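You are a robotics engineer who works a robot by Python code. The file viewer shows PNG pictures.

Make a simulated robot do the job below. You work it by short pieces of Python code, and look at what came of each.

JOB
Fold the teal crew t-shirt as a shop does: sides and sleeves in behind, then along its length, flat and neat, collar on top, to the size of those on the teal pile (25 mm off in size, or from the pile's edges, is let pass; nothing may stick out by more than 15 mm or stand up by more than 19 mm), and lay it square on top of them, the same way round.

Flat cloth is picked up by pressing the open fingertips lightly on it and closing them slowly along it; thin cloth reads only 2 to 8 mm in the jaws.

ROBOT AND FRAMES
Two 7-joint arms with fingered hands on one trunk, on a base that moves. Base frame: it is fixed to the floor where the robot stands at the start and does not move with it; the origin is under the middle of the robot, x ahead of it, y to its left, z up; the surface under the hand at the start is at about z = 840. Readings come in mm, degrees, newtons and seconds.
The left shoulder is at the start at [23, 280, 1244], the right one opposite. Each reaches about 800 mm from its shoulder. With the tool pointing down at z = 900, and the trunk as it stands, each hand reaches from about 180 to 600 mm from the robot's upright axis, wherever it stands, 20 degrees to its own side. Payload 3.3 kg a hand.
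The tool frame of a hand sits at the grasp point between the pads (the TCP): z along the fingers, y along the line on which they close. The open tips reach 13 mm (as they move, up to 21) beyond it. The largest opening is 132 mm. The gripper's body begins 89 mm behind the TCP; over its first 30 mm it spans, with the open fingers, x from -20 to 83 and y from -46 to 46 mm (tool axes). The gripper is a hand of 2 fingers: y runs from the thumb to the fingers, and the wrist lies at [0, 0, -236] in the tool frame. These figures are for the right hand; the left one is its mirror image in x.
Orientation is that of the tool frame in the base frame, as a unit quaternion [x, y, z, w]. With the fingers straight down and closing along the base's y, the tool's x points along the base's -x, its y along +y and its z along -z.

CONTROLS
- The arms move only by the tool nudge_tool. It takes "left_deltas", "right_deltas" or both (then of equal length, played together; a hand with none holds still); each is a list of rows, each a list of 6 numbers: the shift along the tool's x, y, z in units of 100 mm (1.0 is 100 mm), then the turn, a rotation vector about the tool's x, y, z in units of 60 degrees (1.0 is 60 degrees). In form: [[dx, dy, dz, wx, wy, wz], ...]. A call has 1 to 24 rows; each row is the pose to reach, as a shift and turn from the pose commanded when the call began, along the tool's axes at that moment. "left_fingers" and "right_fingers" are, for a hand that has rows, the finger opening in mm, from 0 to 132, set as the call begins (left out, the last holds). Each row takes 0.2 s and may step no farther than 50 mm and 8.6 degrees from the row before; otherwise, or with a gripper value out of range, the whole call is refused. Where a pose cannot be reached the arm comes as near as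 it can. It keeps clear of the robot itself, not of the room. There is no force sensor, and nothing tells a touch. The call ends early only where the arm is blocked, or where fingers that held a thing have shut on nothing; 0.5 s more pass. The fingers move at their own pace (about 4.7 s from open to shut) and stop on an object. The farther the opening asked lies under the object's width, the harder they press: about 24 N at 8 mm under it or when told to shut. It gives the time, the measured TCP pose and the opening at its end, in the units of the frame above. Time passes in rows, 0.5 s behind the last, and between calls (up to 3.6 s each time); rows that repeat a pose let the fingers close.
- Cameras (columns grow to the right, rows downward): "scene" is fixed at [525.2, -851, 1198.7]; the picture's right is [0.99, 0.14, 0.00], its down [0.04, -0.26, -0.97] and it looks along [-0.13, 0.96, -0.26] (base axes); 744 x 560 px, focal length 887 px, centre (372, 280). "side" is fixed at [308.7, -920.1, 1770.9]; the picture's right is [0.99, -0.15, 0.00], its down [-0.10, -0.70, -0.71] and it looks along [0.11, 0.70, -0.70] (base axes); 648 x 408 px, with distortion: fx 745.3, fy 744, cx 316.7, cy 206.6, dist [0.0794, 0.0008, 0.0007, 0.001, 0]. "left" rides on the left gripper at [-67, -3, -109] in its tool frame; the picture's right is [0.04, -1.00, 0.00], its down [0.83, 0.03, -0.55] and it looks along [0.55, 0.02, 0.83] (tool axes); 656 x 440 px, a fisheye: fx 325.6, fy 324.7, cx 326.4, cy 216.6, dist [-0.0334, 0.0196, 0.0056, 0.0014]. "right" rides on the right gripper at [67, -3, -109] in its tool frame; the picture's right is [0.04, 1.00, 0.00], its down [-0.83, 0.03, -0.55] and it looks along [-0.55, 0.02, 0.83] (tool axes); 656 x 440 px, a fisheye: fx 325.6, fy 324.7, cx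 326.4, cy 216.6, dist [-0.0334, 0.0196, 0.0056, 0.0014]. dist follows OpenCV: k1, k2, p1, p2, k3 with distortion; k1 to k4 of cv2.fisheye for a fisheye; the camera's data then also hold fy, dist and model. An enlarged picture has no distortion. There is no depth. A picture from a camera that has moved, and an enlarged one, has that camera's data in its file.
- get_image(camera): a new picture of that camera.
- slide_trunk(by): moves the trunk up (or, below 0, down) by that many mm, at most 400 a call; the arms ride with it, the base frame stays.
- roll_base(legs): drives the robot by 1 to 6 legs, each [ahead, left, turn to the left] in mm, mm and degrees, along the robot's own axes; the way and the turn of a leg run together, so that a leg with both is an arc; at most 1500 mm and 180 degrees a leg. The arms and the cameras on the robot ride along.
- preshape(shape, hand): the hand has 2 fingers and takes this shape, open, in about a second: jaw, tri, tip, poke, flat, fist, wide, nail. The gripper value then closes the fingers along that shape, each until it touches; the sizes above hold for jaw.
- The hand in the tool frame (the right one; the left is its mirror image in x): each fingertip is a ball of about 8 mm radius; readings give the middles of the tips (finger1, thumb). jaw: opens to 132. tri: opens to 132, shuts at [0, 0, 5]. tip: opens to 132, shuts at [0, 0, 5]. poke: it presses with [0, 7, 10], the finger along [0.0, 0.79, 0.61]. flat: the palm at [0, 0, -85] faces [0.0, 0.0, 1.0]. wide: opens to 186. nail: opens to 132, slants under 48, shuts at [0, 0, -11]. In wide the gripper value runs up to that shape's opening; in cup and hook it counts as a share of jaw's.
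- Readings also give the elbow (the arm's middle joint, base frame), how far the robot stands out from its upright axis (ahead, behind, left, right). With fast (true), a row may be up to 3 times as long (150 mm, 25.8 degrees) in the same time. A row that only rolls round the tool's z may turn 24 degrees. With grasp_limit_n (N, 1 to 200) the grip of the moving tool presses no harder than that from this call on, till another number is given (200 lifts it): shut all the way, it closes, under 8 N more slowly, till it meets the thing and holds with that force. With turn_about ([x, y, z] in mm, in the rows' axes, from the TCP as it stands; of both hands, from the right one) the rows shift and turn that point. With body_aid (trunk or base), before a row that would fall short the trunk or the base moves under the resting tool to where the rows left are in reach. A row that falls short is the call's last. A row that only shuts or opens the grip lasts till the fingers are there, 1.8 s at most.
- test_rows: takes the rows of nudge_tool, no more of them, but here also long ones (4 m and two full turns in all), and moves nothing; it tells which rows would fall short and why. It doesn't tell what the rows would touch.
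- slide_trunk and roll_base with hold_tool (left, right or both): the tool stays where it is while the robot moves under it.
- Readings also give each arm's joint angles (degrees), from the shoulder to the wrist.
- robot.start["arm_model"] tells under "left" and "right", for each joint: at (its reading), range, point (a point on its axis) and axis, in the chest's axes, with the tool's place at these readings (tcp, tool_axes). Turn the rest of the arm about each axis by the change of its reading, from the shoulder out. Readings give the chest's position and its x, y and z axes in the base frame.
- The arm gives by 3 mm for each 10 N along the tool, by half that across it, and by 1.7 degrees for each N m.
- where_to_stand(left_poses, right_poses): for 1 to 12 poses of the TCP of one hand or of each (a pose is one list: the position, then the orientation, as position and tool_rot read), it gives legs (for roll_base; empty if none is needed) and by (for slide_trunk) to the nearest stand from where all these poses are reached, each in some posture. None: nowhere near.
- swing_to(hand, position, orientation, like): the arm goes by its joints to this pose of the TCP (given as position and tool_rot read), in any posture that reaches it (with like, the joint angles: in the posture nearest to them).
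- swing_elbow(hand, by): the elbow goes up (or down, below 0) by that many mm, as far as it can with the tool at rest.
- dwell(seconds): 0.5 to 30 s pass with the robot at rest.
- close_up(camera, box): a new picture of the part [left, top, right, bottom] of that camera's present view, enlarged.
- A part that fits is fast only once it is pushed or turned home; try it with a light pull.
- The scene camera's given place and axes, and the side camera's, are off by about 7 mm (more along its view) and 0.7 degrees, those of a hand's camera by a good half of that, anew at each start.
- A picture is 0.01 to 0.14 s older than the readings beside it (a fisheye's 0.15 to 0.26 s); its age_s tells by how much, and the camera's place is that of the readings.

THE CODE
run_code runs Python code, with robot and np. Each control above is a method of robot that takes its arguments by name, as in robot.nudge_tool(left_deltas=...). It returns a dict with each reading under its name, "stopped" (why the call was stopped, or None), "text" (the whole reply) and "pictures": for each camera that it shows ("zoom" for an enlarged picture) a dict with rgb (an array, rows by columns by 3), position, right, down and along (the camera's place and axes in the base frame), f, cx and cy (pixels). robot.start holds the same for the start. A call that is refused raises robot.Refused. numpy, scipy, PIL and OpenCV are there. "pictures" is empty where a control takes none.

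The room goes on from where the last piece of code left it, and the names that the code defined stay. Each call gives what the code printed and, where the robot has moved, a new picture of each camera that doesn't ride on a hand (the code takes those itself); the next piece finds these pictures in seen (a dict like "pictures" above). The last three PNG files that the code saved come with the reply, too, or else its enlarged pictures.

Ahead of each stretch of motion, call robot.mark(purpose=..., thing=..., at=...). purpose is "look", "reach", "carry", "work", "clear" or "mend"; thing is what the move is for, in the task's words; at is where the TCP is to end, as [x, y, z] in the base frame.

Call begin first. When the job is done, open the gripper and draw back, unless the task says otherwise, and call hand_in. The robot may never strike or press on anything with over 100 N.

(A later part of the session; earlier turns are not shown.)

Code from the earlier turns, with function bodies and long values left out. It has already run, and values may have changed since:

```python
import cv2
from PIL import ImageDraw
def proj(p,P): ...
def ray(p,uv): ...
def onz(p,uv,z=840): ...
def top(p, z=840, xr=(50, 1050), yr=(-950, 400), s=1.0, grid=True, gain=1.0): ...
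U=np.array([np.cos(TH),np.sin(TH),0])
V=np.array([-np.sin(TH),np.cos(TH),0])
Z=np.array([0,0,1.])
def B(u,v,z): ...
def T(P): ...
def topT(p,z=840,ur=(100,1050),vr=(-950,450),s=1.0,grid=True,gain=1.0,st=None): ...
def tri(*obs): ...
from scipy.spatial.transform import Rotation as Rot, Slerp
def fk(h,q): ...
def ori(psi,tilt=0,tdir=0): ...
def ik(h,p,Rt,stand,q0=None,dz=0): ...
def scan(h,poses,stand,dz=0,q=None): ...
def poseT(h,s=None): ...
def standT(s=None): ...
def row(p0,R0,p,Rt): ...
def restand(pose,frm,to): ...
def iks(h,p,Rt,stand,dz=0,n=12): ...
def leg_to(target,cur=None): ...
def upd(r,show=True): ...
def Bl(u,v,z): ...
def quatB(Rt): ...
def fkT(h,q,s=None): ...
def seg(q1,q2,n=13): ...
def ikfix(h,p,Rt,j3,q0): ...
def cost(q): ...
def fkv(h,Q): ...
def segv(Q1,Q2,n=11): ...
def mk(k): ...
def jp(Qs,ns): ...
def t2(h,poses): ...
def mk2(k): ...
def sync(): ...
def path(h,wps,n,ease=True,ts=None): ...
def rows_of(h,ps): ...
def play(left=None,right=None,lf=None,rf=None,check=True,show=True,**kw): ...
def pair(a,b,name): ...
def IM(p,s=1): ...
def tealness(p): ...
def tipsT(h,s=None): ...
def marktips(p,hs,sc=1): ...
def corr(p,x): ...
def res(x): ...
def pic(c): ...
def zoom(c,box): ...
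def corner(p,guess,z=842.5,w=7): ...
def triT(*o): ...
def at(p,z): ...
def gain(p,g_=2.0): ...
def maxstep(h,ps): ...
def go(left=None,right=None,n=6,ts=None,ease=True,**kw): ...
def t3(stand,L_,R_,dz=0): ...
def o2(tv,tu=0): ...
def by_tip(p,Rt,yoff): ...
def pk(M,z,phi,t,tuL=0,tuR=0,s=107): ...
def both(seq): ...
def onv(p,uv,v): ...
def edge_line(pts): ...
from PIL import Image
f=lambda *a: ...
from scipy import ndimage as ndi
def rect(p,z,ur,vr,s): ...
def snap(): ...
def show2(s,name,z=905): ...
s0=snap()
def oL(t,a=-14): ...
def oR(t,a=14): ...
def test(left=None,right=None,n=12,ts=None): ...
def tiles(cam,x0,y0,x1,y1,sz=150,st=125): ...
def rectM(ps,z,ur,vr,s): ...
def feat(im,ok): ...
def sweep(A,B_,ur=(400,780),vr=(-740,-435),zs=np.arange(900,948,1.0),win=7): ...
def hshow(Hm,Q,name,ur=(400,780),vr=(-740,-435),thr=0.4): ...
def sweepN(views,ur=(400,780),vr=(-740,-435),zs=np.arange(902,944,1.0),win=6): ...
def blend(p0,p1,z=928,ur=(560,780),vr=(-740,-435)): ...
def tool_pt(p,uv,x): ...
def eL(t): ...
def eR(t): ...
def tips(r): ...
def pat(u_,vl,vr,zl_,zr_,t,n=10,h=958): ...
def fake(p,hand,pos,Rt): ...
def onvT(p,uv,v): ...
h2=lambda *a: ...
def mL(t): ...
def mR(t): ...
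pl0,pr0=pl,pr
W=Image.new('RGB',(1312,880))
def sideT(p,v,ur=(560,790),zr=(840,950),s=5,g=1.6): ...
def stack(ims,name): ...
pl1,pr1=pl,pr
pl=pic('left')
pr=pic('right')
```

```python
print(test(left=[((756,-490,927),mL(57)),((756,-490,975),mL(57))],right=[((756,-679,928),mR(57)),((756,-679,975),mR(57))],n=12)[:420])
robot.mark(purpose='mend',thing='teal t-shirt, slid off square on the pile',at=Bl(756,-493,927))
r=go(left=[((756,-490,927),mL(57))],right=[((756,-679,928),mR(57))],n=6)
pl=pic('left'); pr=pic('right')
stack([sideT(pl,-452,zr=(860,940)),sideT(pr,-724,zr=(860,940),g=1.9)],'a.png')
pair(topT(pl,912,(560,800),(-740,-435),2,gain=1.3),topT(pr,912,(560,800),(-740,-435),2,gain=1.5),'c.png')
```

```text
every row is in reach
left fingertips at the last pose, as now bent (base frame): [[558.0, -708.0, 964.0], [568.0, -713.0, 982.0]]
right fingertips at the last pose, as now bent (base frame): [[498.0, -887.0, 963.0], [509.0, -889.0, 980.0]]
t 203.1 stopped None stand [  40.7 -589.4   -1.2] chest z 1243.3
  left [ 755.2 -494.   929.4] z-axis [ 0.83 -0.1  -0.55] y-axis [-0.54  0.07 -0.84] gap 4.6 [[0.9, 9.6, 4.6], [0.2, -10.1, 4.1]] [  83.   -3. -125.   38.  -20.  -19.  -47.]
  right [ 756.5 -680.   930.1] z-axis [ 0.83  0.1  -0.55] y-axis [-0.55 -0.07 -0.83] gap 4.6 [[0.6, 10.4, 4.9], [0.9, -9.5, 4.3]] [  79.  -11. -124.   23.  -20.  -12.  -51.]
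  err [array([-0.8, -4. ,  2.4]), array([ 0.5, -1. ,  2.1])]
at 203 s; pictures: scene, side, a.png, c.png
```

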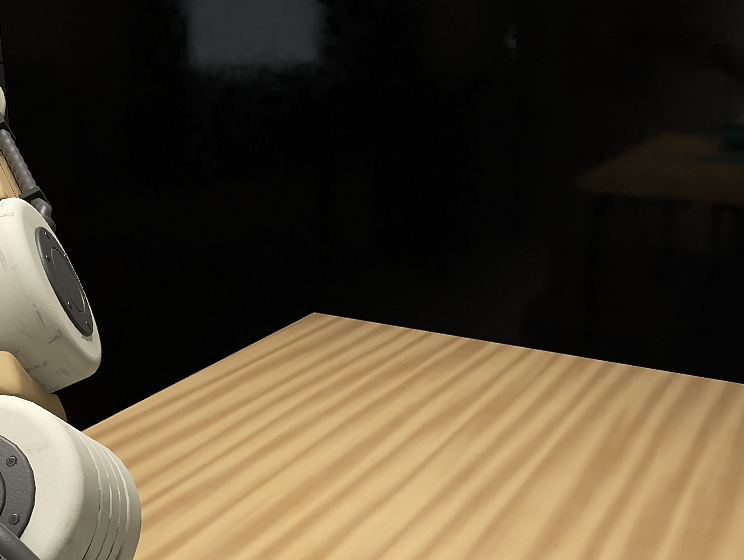

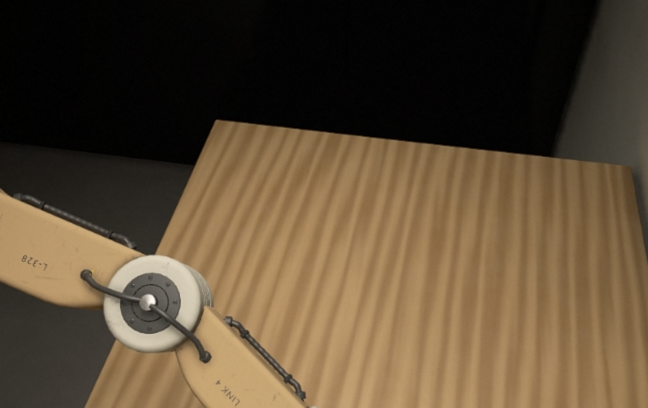

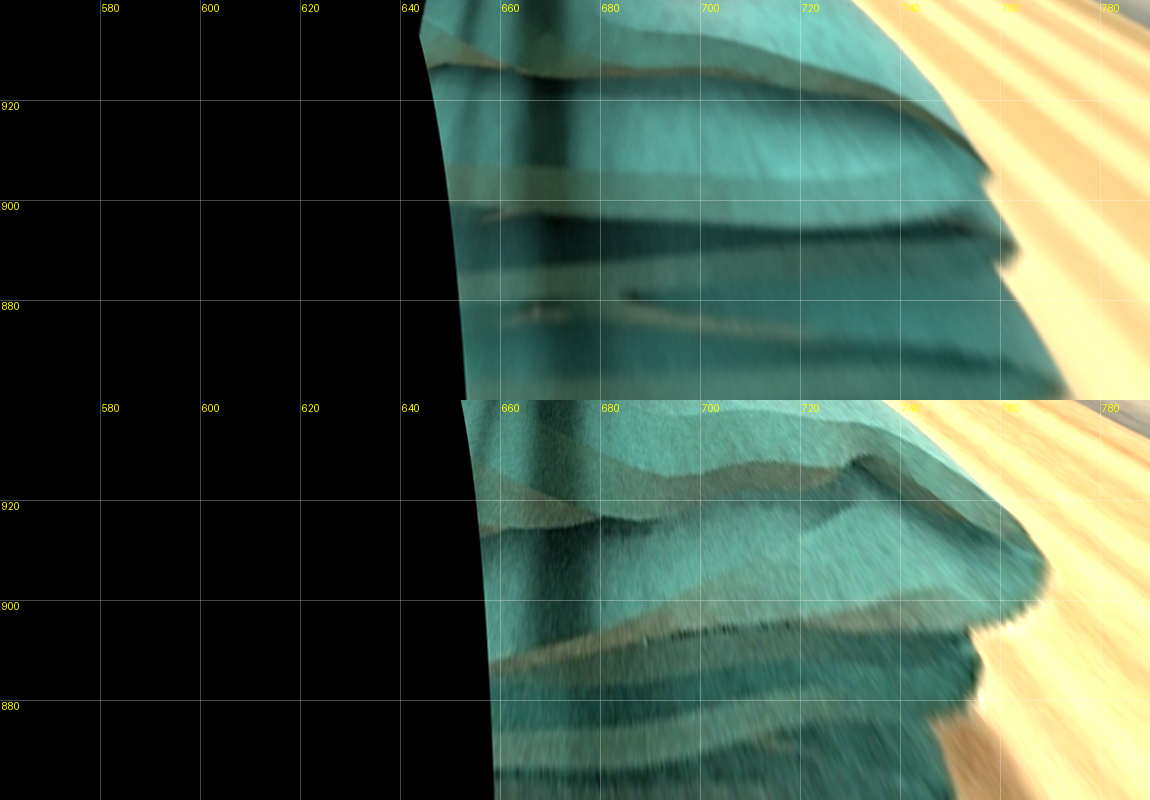

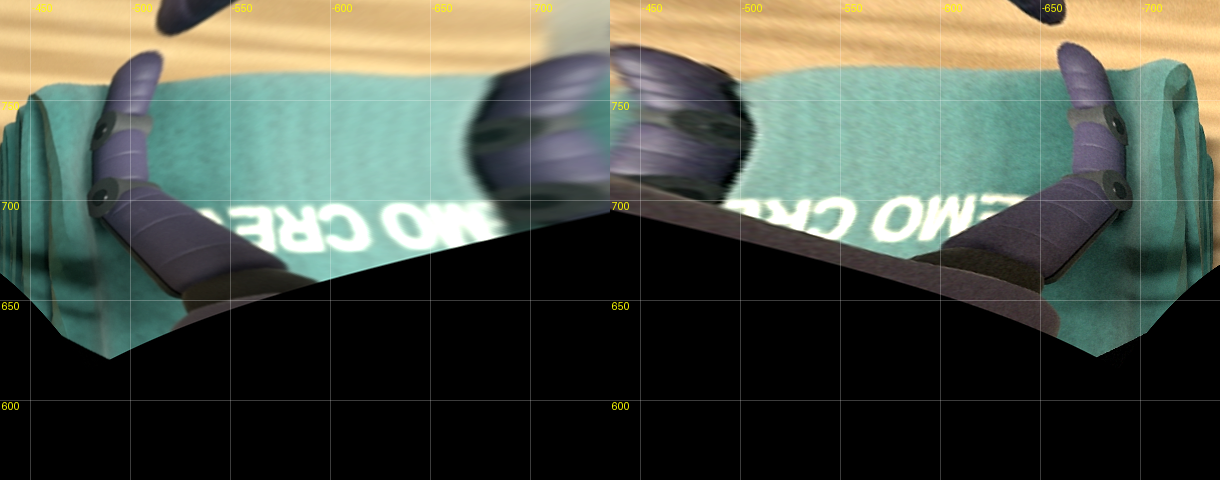

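```python
robot.mark(purpose='clear',thing='teal t-shirt',at=Bl(545,-480,1045))
r=go(left=[((754,-490,960),mL(57)),((745,-490,1005),mL(56))],right=[((754,-679,960),mR(57)),((745,-679,1005),mR(56))],n=6)
TL3=tiles('left',0,5,420,400); TR3=tiles('right',236,5,656,400)
r=go(left=[((660,-484,1045),oL(38,-6)),((545,-477,1045),oL(14,-5))],right=[((660,-686,1045),oR(38,6)),((545,-694,1045),oR(14,5))],n=16,lf=110,rf=110)
pl=pic('left'); pr=pic('right')
gain(pl,1.3).resize((1312,880),Image.LANCZOS).save('L.png'); gain(pr,1.5).resize((1312,880),Image.LANCZOS).save('R.png')
a=topT(pl,915,(380,810),(-760,-420),2.0,gain=1.3); b=topT(pr,915,(380,810),(-760,-420),2.0,gain=1.5); pair(a,b,'c.png')
```

```text
t 205.6 stopped None stand [  40.7 -589.4   -1.2] chest z 1244.6
  left [ 745.7 -493.5 1005. ] z-axis [ 0.82 -0.1  -0.56] y-axis [-0.56  0.07 -0.83] gap 4.6 [[0.9, 9.6, 4.6], [0.2, -10.1, 4.1]] [  96.    4. -119.   57.  -31.  -24.  -42.]
  right [ 745.4 -682.2 1003.7] z-axis [ 0.82  0.11 -0.56] y-axis [-0.55 -0.07 -0.83] gap 4.3 [[0.6, 10.4, 4.9], [0.9, -9.5, 4.3]] [  93.    0. -115.   50.  -31.  -23.  -48.]
  err [array([ 0.7, -3.5, -0. ]), array([ 0.4, -3.2, -1.3])]
t 209.5 stopped None stand [  40.7 -589.4   -1.2] chest z 1242.8
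  left [ 545.5 -480.6 1045.1] z-axis [ 0.24 -0.02 -0.97] y-axis [-0.97  0.08 -0.24] gap 109.9 [[-0.4, 63.5, 4.7], [0.4, -64.0, 4.3]] [ 118.    5. -114.   76.  -70.   18.  -22.]
  right [ 545.1 -697.6 1044.3] z-axis [ 0.24  0.03 -0.97] y-axis [-0.97 -0.09 -0.24] gap 107.2 [[-0.2, 63.2, 4.1], [-0.2, -63.4, 4.5]] [ 115.    2. -111.   71.  -72.   17.  -26.]
  err [array([ 0.5, -3.6,  0.1]), array([ 0.1, -3.6, -0.7])]
at 209 s; pictures: scene, side, L.png, R.png, c.png
```

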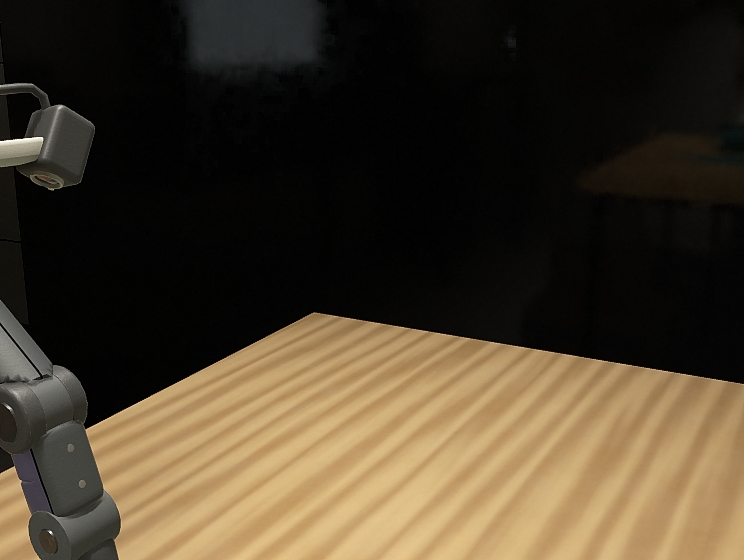

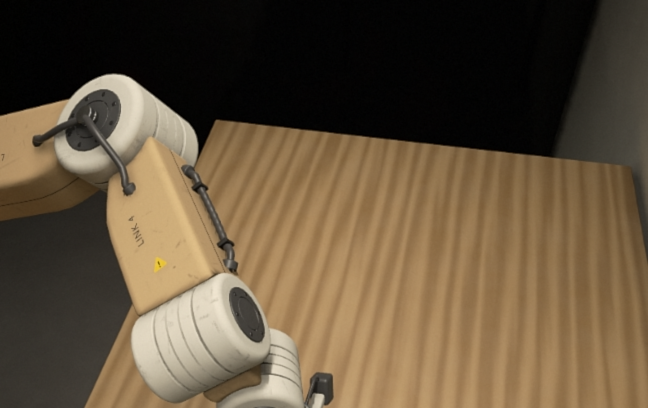

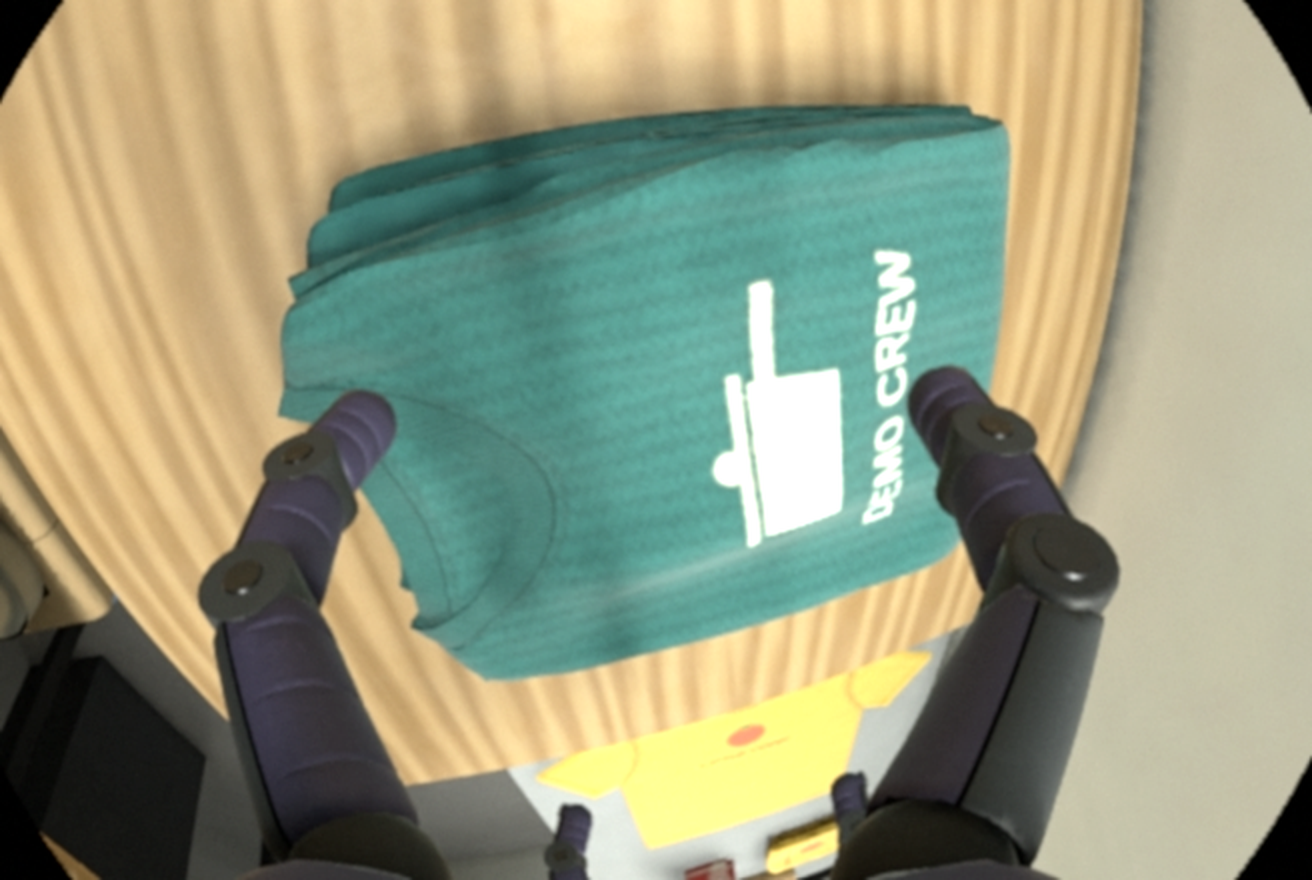

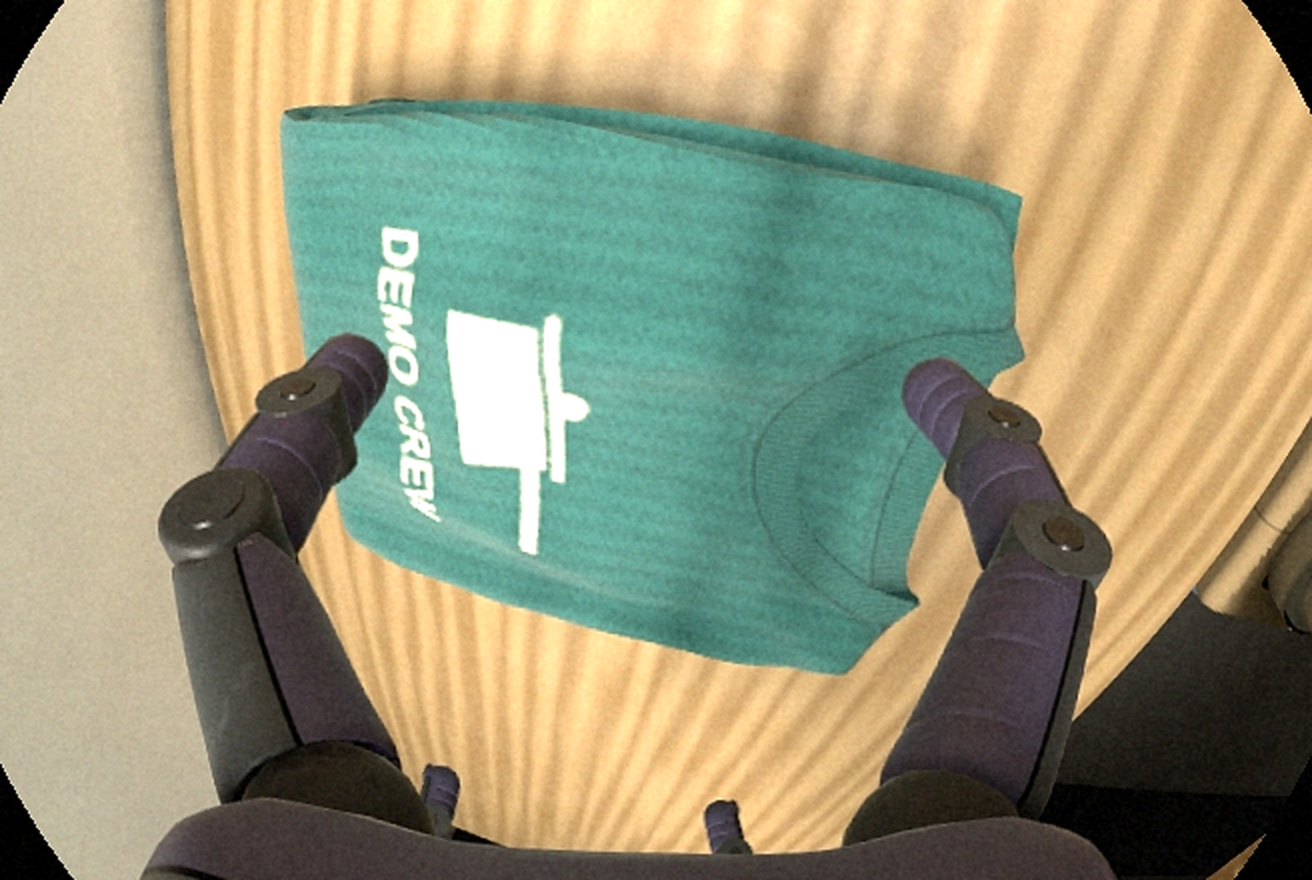

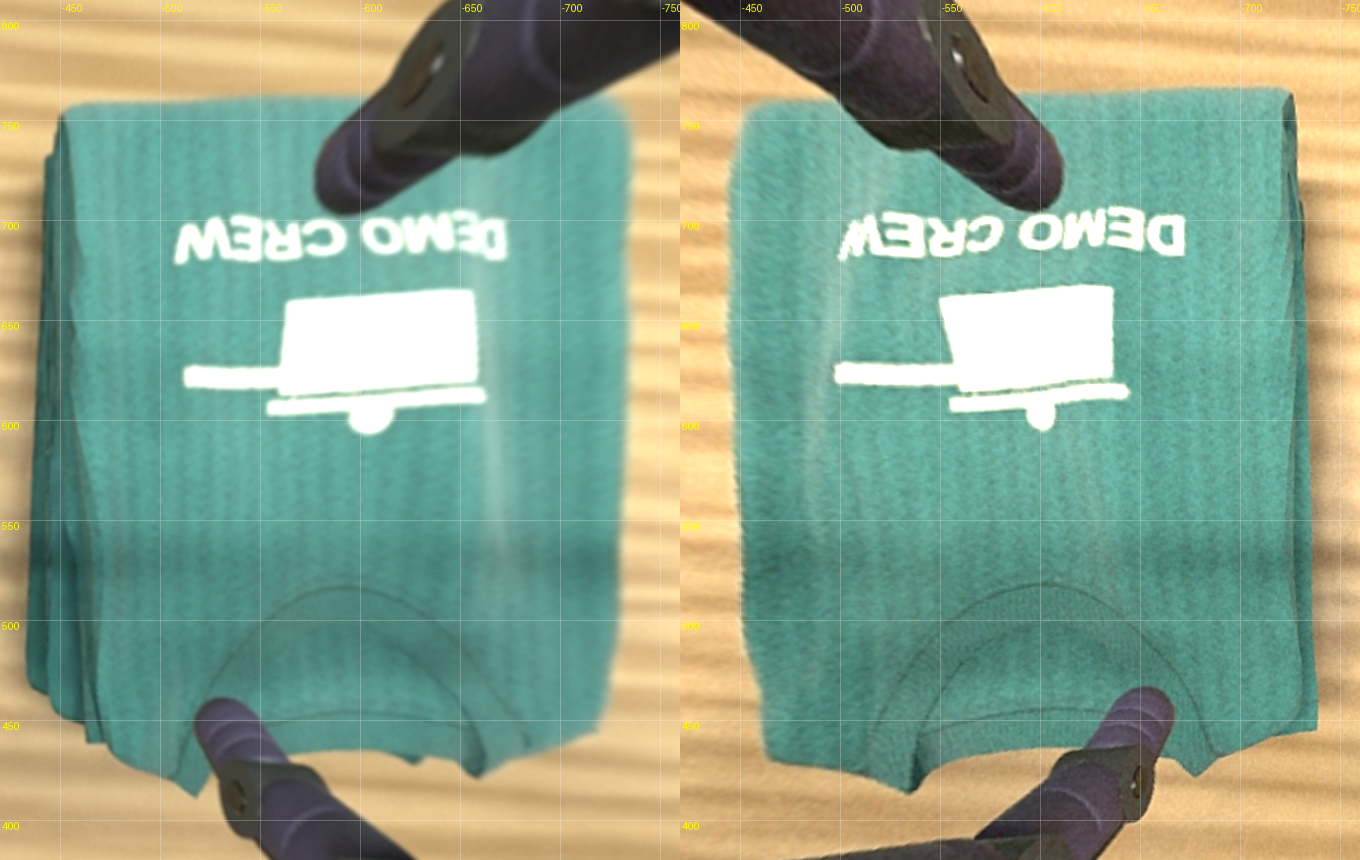

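```python
TL4=tiles('left',125,35,530,360); TR4=tiles('right',125,35,530,360)
def sweepR(views,ur=(400,780),vr=(-750,-435),zs=np.arange(900,944,1.0),win=6):
    C=[]
    G=lambda x: cv2.GaussianBlur(x,(0,0),win)
    def ft(A,z):
        a,m=feat(*rectM(A,z,ur,vr,1.0))
        s_=ndi.gaussian_filter1d(a,7,axis=0)/np.maximum(ndi.gaussian_filter1d(m,7,axis=0),1e-3)   # take out the stripes along u
        return (a-0.85*s_)*m,m
    for z in zs:
        (a,ma),(b,mb)=[ft(A,z) for A in views]; m=ma*mb
        c=G(a*b*m)/np.sqrt(G(a*a*m)*G(b*b*m)+1e-12); c[G(m)<0.45]=0; C.append(c)
    C=np.array(C); return zs[C.argmax(0)],C.max(0)
Hm,Q=sweepR([TL4,TR4]); hshow(Hm,Q,'h.png',vr=(-750,-435),thr=0.33)
v_=Hm[Q>0.42]; print(len(v_),np.percentile(v_,[1,10,50,75,90,99,99.9]))
def mosaic(A,z,g):
    im,ok=rectM(A,z,(390,790),(-760,-420),2.0); I=Image.fromarray(np.clip(im*g,0,255).astype('u1')); D=ImageDraw.Draw(I,'RGBA')
    D.rectangle([2*(-420+451),2*(790-771),2*(-420+724),2*(790-412)],outline=(255,0,0,255))
    for x in range(400,790,50): D.text((2,2*(790-x)),str(x),fill=(255,255,0,255))
    for x in range(-750,-420,50): D.text((2*(-420-x),2),str(x),fill=(255,255,0,255))
    return I
pair(mosaic(TL4,908,1.3),mosaic(TR4,908,1.5),'c.png')
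```

```text
64362 [904. 911. 918. 923. 927. 934. 939.]
at 209 s; pictures: h.png, c.png
```

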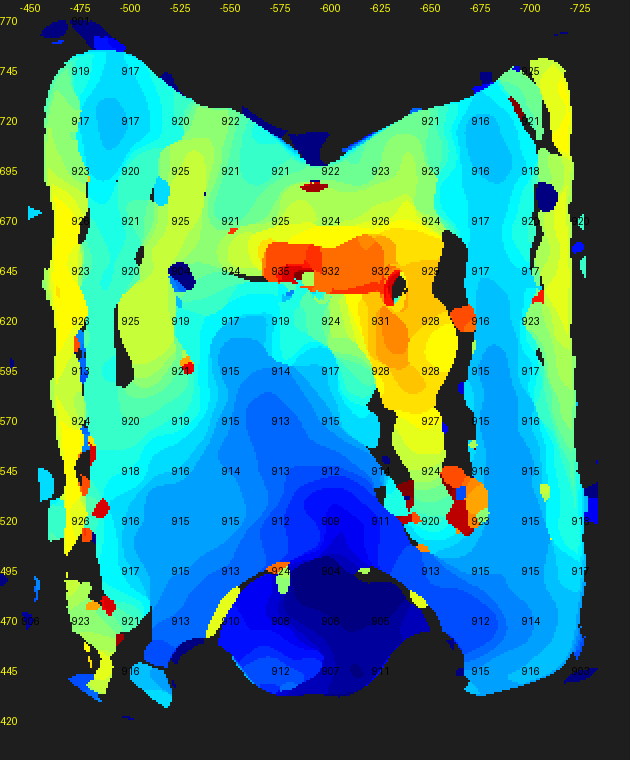

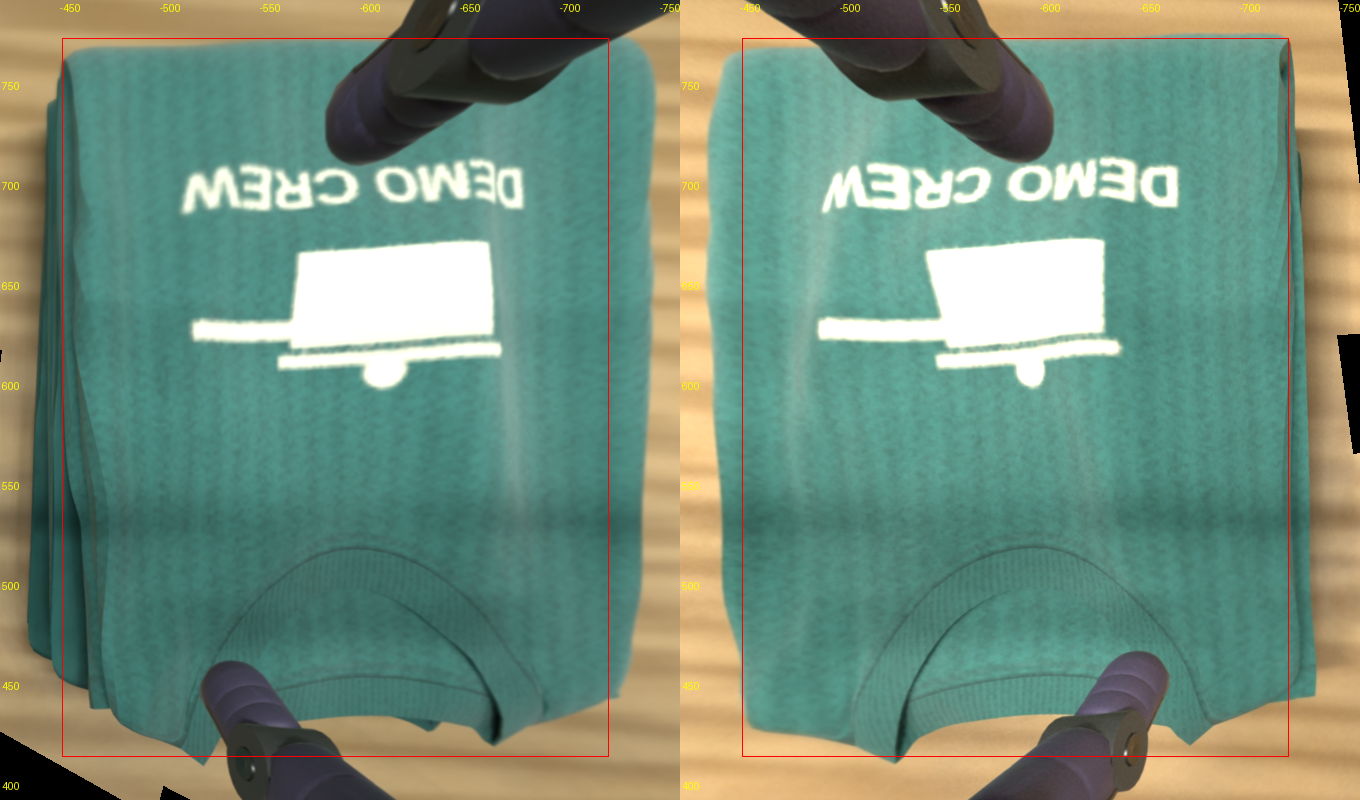

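```python
RLq=ori(90,2,0); RRq=ori(90+18,2,18)
pLq=np.array([535,-497,0.]); pRq=np.array([550,-654,0.])
def at(p,z): return (p[0],p[1],z)
print(test(left=[(at(pLq,960),RLq),(at(pLq,920),RLq)],right=[(at(pRq,960),RRq),(at(pRq,920),RRq)],n=10)[:420])
for h,p,Rq in(('left',pLq,RLq),('right',pRq,RRq)): print(h,[(np.array(at(p,921))+Rq.apply([0,y,4.5])).round(0) for y in(63.5,-63.5)])
robot.mark(purpose='mend',thing='teal t-shirt, 2 degrees off square',at=Bl(535,-500,921))
r=go(left=[(at(pLq,965),RLq),(at(pLq,921),RLq)],right=[(at(pRq,965),RRq),(at(pRq,921.5),RRq)],n=13,ts=[0,.6,1])
def snap2(): return zoom('left',[20,10,260,250]),zoom('right',[400,10,640,250])
def show3(s,name,z=905):
    a=topT(s[0],z,(395,520),(-530,-430),5,gain=1.4,st=10); b=topT(s[1],z,(395,520),(-755,-655),5,gain=1.6,st=10); pair(a,b,name)
s0=snap2(); show3(s0,'a.png')
pl=pic('left'); pr=pic('right'); pair(gain(pl,1.4),gain(pr,1.5),'L.png')
```

```text
right hand would fall short: row 6, 7, 8, 9, 10 (row 6: the arm would meet the robot's body; short by 4.0 mm and 1.0 degrees; another posture of the arm reaches the last pose; with body_aid the robot looks for a place from which the rows are in reach)
left fingertips at the last pose, as now bent (base frame): [[289.0, -625.0, 913.0], [409.0, -665.0, 917.0]]
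right fingertips at the last pose, as now bent (base frame)
left [array([ 472., -497.,  914.]), array([ 599., -497.,  919.])]
right [array([ 490., -674.,  914.]), array([ 611., -634.,  919.])]
TEST: right hand would fall short: row 7, 8, 9, 10, 11, 12, 13 (row 7: the arm would meet the robot's body; short by 15.0 mm and 4.0 degrees; another posture of the arm reaches the last pose; with body_aid the robot looks for a place from which the rows are in reach)
left fingertips at the last pose, as now bent (base frame): [[289.0, -625.0, 914.0], [409.0, -665.0, 919.0]]
right fingertips at the last pose, as now bent (base frame): [[249.0, -797.0, 913.0], [375.0, -798.0, 918.0]]
Traceback (most recent call last):
  File "code107", line 7, in <module>
    r=go(left=[(at(pLq,965),RLq),(at(pLq,921),RLq)],right=[(at(pRq,965),RRq),(at(pRq,921.5),RRq)],n=13,ts=[0,.6,1])
  File "code42", line 11, in go
    return play(**P,**kw)
  File "code22", line 23, in play
    if 'short' in t: print('TEST:',t); raise RuntimeError('not in reach')
                                       ^^^^^^^^^^^^^^^^^^^^^^^^^^^^^^^^^^
RuntimeError: not in reach
at 209 s; pictures: scene, side
```

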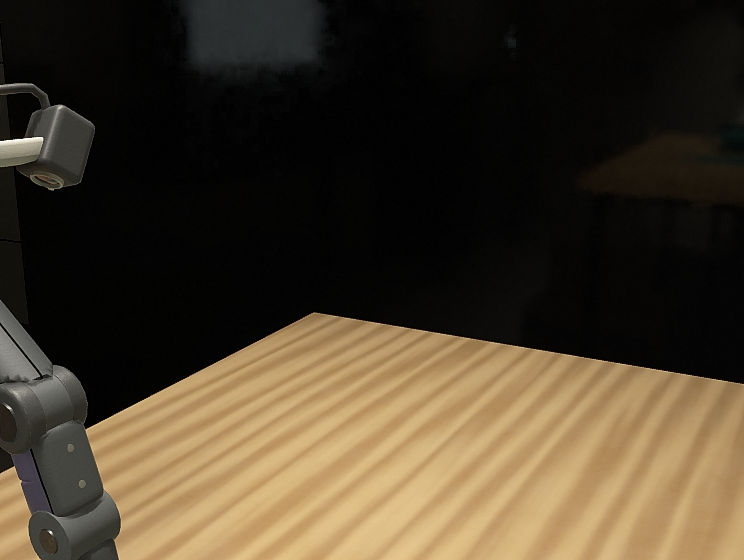

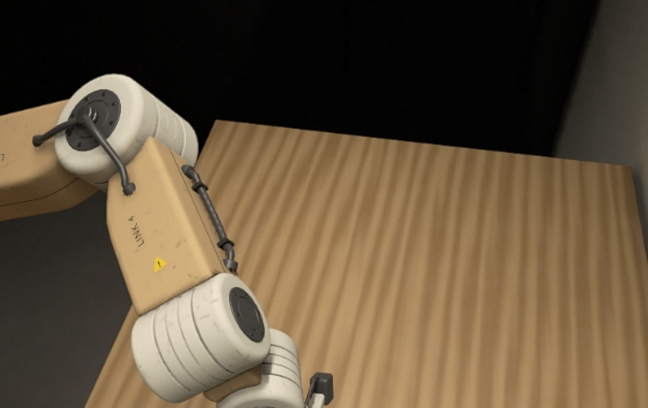

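```python
def lean(Rq,a): return Rq*Rot.from_euler('y',a,degrees=True)
for a_ in (8,14):
  for sg in (1,):
    RL_=lean(RLq,a_); RR_=lean(RRq,-a_)
    print(a_,RL_.apply([0,0,1]).round(2),RR_.apply([0,0,1]).round(2),test(left=[(at(pLq,965),RL_),(at(pLq,918),RL_),(at(pLq+[3,10,0],918),RL_)],right=[(at(pRq,965),RR_),(at(pRq,918),RR_),(at(pRq+[-3,10,0],918),RR_)],n=14)[:260].split('\n')[0])
print('right alone',test(right=[(at(pRq,965),RRq),(at(pRq,918),RRq)],n=14)[:260].split('\n')[0])
```

```text
8 [ 0.03 -0.14 -0.99] [-0.01  0.14 -0.99] every row is in reach
14 [ 0.03 -0.24 -0.97] [-0.04  0.24 -0.97] every row is in reach
right alone right hand would fall short: row 8, 9, 10, 11, 12, 13, 14 (row 8: the arm would meet the robot's body; short by 4.0 mm and 1.0 degrees; another posture of the arm reaches the last pose; with body_aid the robot looks for a place from which the rows are in reach
at 209 s; pictures: scene, side
```

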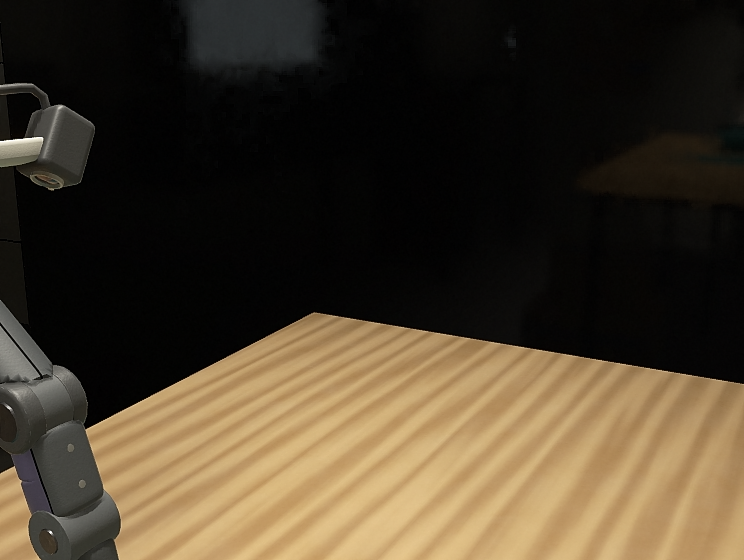

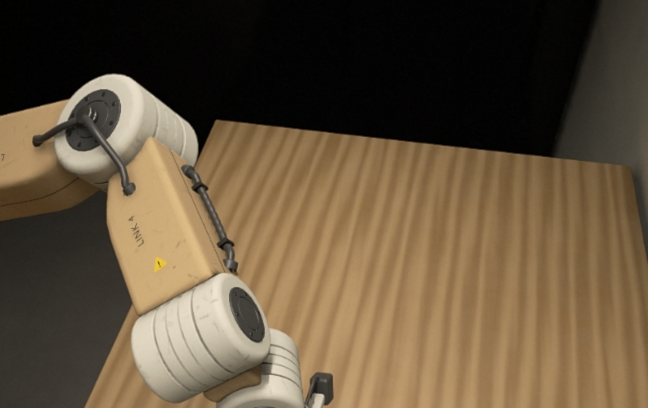

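```python
RL_=lean(RLq,10); RR_=lean(RRq,-10)
robot.mark(purpose='mend',thing='teal t-shirt, 2 degrees off square',at=Bl(535,-500,920))
r=go(left=[(at(pLq,965),RL_),(at(pLq,920),RL_)],right=[(at(pRq,965),RR_),(at(pRq,921),RR_)],n=13,ts=[0,.6,1])
def snap2(): return zoom('left',[10,0,270,260]),zoom('right',[390,0,650,260])
def show3(s,name,z=905):
    a=topT(s[0],z,(395,520),(-530,-430),5,gain=1.4,st=10); b=topT(s[1],z,(395,520),(-755,-655),5,gain=1.6,st=10); pair(a,b,name)
s0=snap2(); show3(s0,'a.png')
pl=pic('left'); pr=pic('right'); pair(gain(pl,1.4),gain(pr,1.5),'L.png')
```

```text
t 212.5 stopped None stand [  40.7 -589.4   -1.2] chest z 1242.9
  left [ 535.5 -500.3  921.2] z-axis [ 0.03 -0.17 -0.98] y-axis [-1.    0.   -0.03] gap 109.9 [[-0.4, 63.5, 4.7], [0.4, -64.0, 4.3]] [  99.    4. -116.   61.  -61.   22.  -27.]
  right [ 551.3 -655.7  921.5] z-axis [-0.02  0.18 -0.98] y-axis [-0.95 -0.31 -0.03] gap 107.2 [[-0.2, 63.2, 4.1], [0.2, -64.2, 5.1]] [  96.  -16. -136.   31.  -55.   49.  -48.]
  err [array([ 0.5, -3.3,  1.2]), array([ 1.3, -1.7,  0.5])]
at 213 s; pictures: scene, side, a.png, L.png
```

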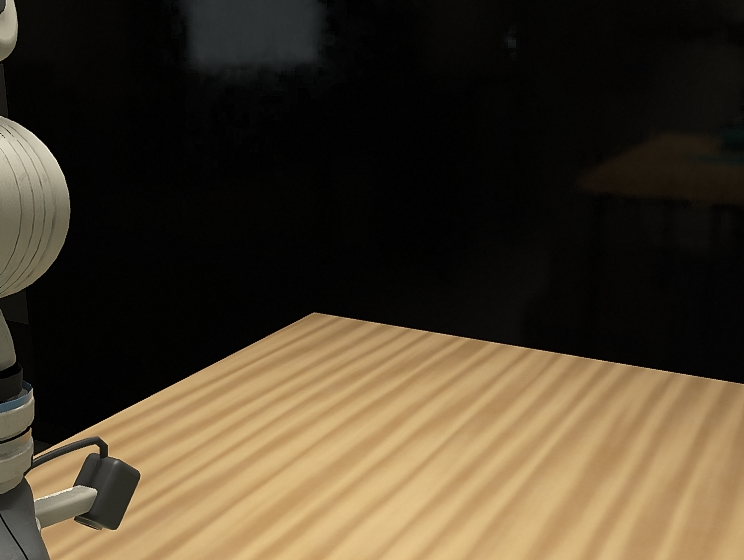

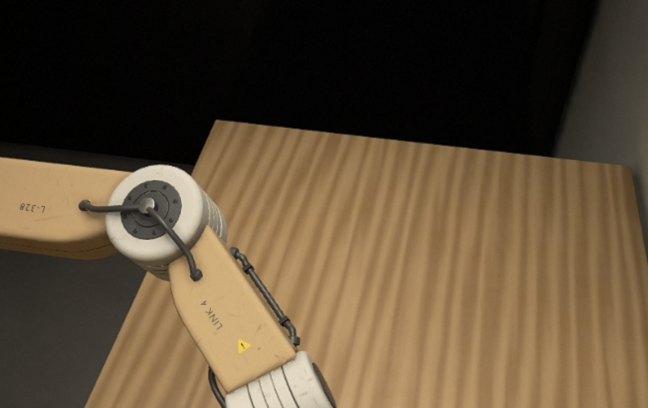

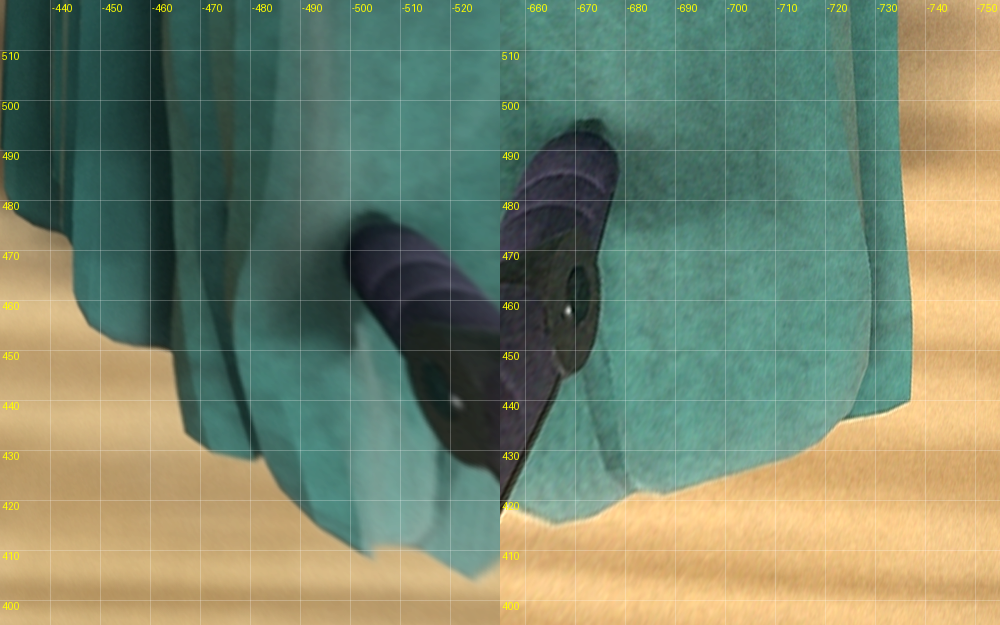

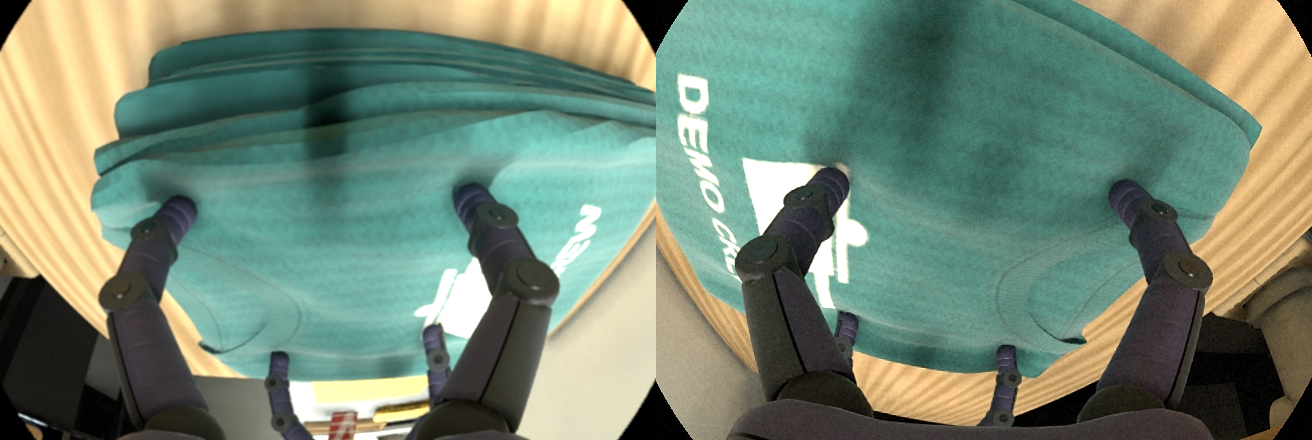

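```python
def turned(p,Rq,deg,z):
    Rz=Rot.from_euler('z',deg,degrees=True); c=np.array([765,-588,0.]); q=c+Rz.apply(p-c); return (at(q,z),Rz*Rq)
robot.mark(purpose='mend',thing='teal t-shirt, 2 degrees off square',at=Bl(539,-491,918))
r=go(left=[turned(pLq,RL_,-0.1,917.5),turned(pLq,RL_,-2.3,917.5)],right=[turned(pRq,RR_,-0.1,918.5),turned(pRq,RR_,-2.3,918.5)],n=7,ts=[0,.3,1])
s1=snap2(); show3(s1,'b.png')
pl=pic('left'); pr=pic('right'); pair(gain(pl,1.4),gain(pr,1.5),'L.png')
```

```text
t 214.2 stopped None stand [  40.8 -589.5   -1.2] chest z 1242.9
  left [ 538.9 -493.6  919.5] z-axis [ 0.02 -0.17 -0.98] y-axis [-1.    0.03 -0.03] gap 111.2 [[-0.3, 64.2, 4.2], [0.4, -63.6, 5.2]] [  99.    4. -118.   59.  -60.   24.  -30.]
  right [ 548.5 -650.4  920.2] z-axis [-0.02  0.18 -0.98] y-axis [-0.96 -0.28 -0.03] gap 110.9 [[-0.4, 64.7, 4.8], [0.2, -64.2, 5.1]] [  96.  -16. -134.   31.  -56.   47.  -46.]
  err [array([ 0. , -5.8,  2. ]), array([ 1. , -5.1,  1.7])]
at 216 s; pictures: scene, side, b.png, L.png
```

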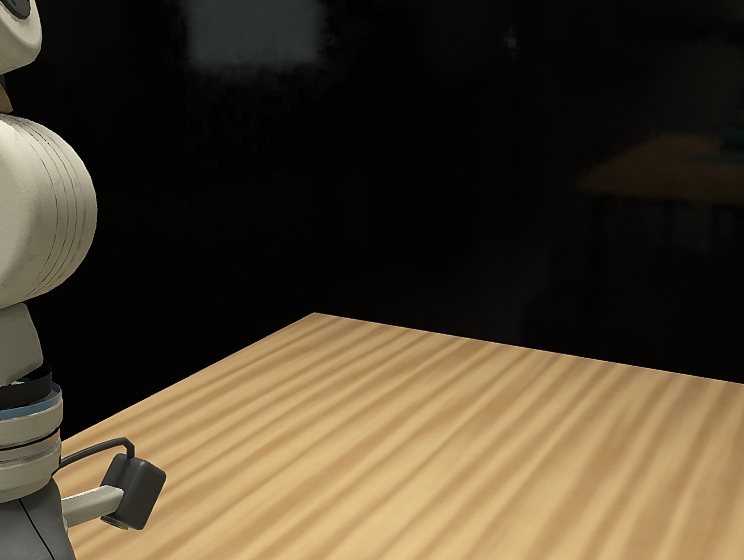

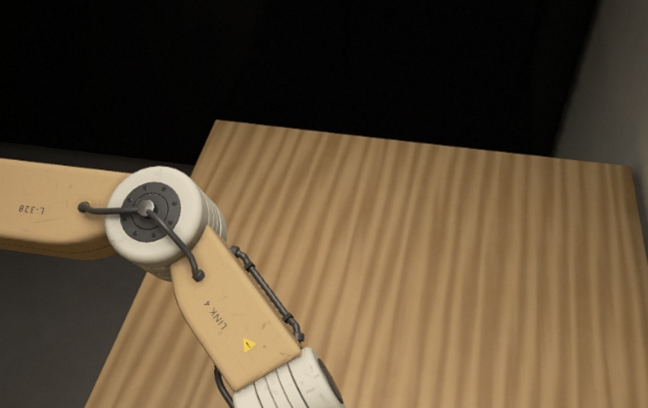

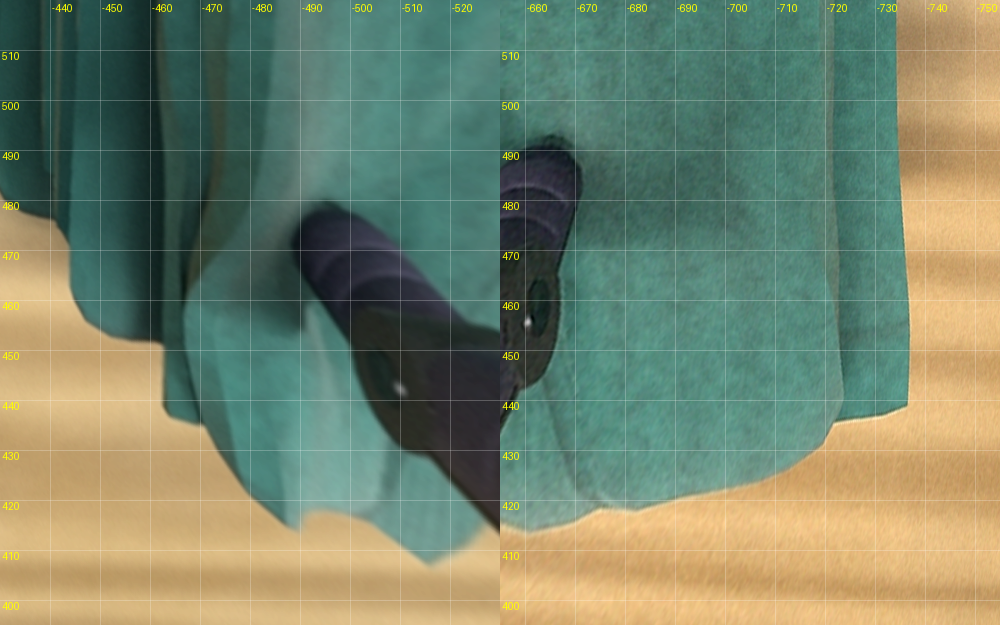

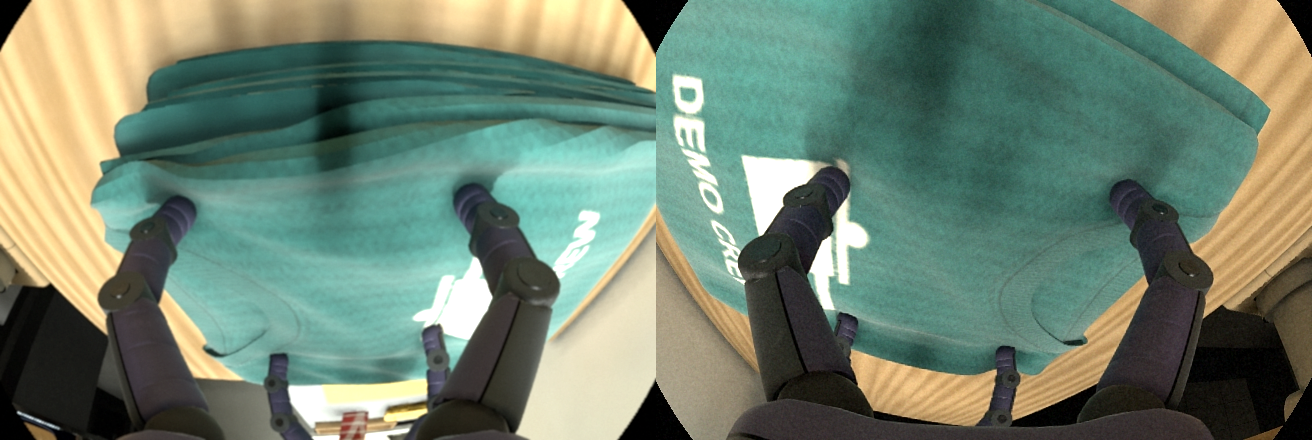

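```python
robot.mark(purpose='mend',thing='teal t-shirt, 2 degrees off square',at=Bl(542,-483,917))
r=go(left=[turned(pLq,RL_,-4.4,917.3)],right=[turned(pRq,RR_,-4.4,918)],n=5)
s2=snap2(); show3(s2,'b.png')
pl=pic('left'); pr=pic('right'); pair(gain(pl,1.4),gain(pr,1.5),'L.png')
```

```text
t 217.1 stopped None stand [  40.7 -589.4   -1.2] chest z 1242.9
  left [ 542.4 -485.5  919.9] z-axis [ 0.01 -0.18 -0.98] y-axis [-1.    0.07 -0.02] gap 110.9 [[0.2, 62.3, 6.1], [0.0, -64.3, 5.4]] [  99.    4. -119.   58.  -60.   27.  -34.]
  right [ 545.9 -641.8  919.7] z-axis [-0.02  0.18 -0.98] y-axis [-0.97 -0.25 -0.03] gap 107.9 [[-0.3, 62.0, 4.7], [-0.4, -63.0, 4.5]] [  96.  -17. -133.   30.  -57.   46.  -44.]
  err [array([-0.3, -5.8,  2.6]), array([ 0.4, -4.5,  1.7])]
at 219 s; pictures: scene, side, b.png, L.png
```

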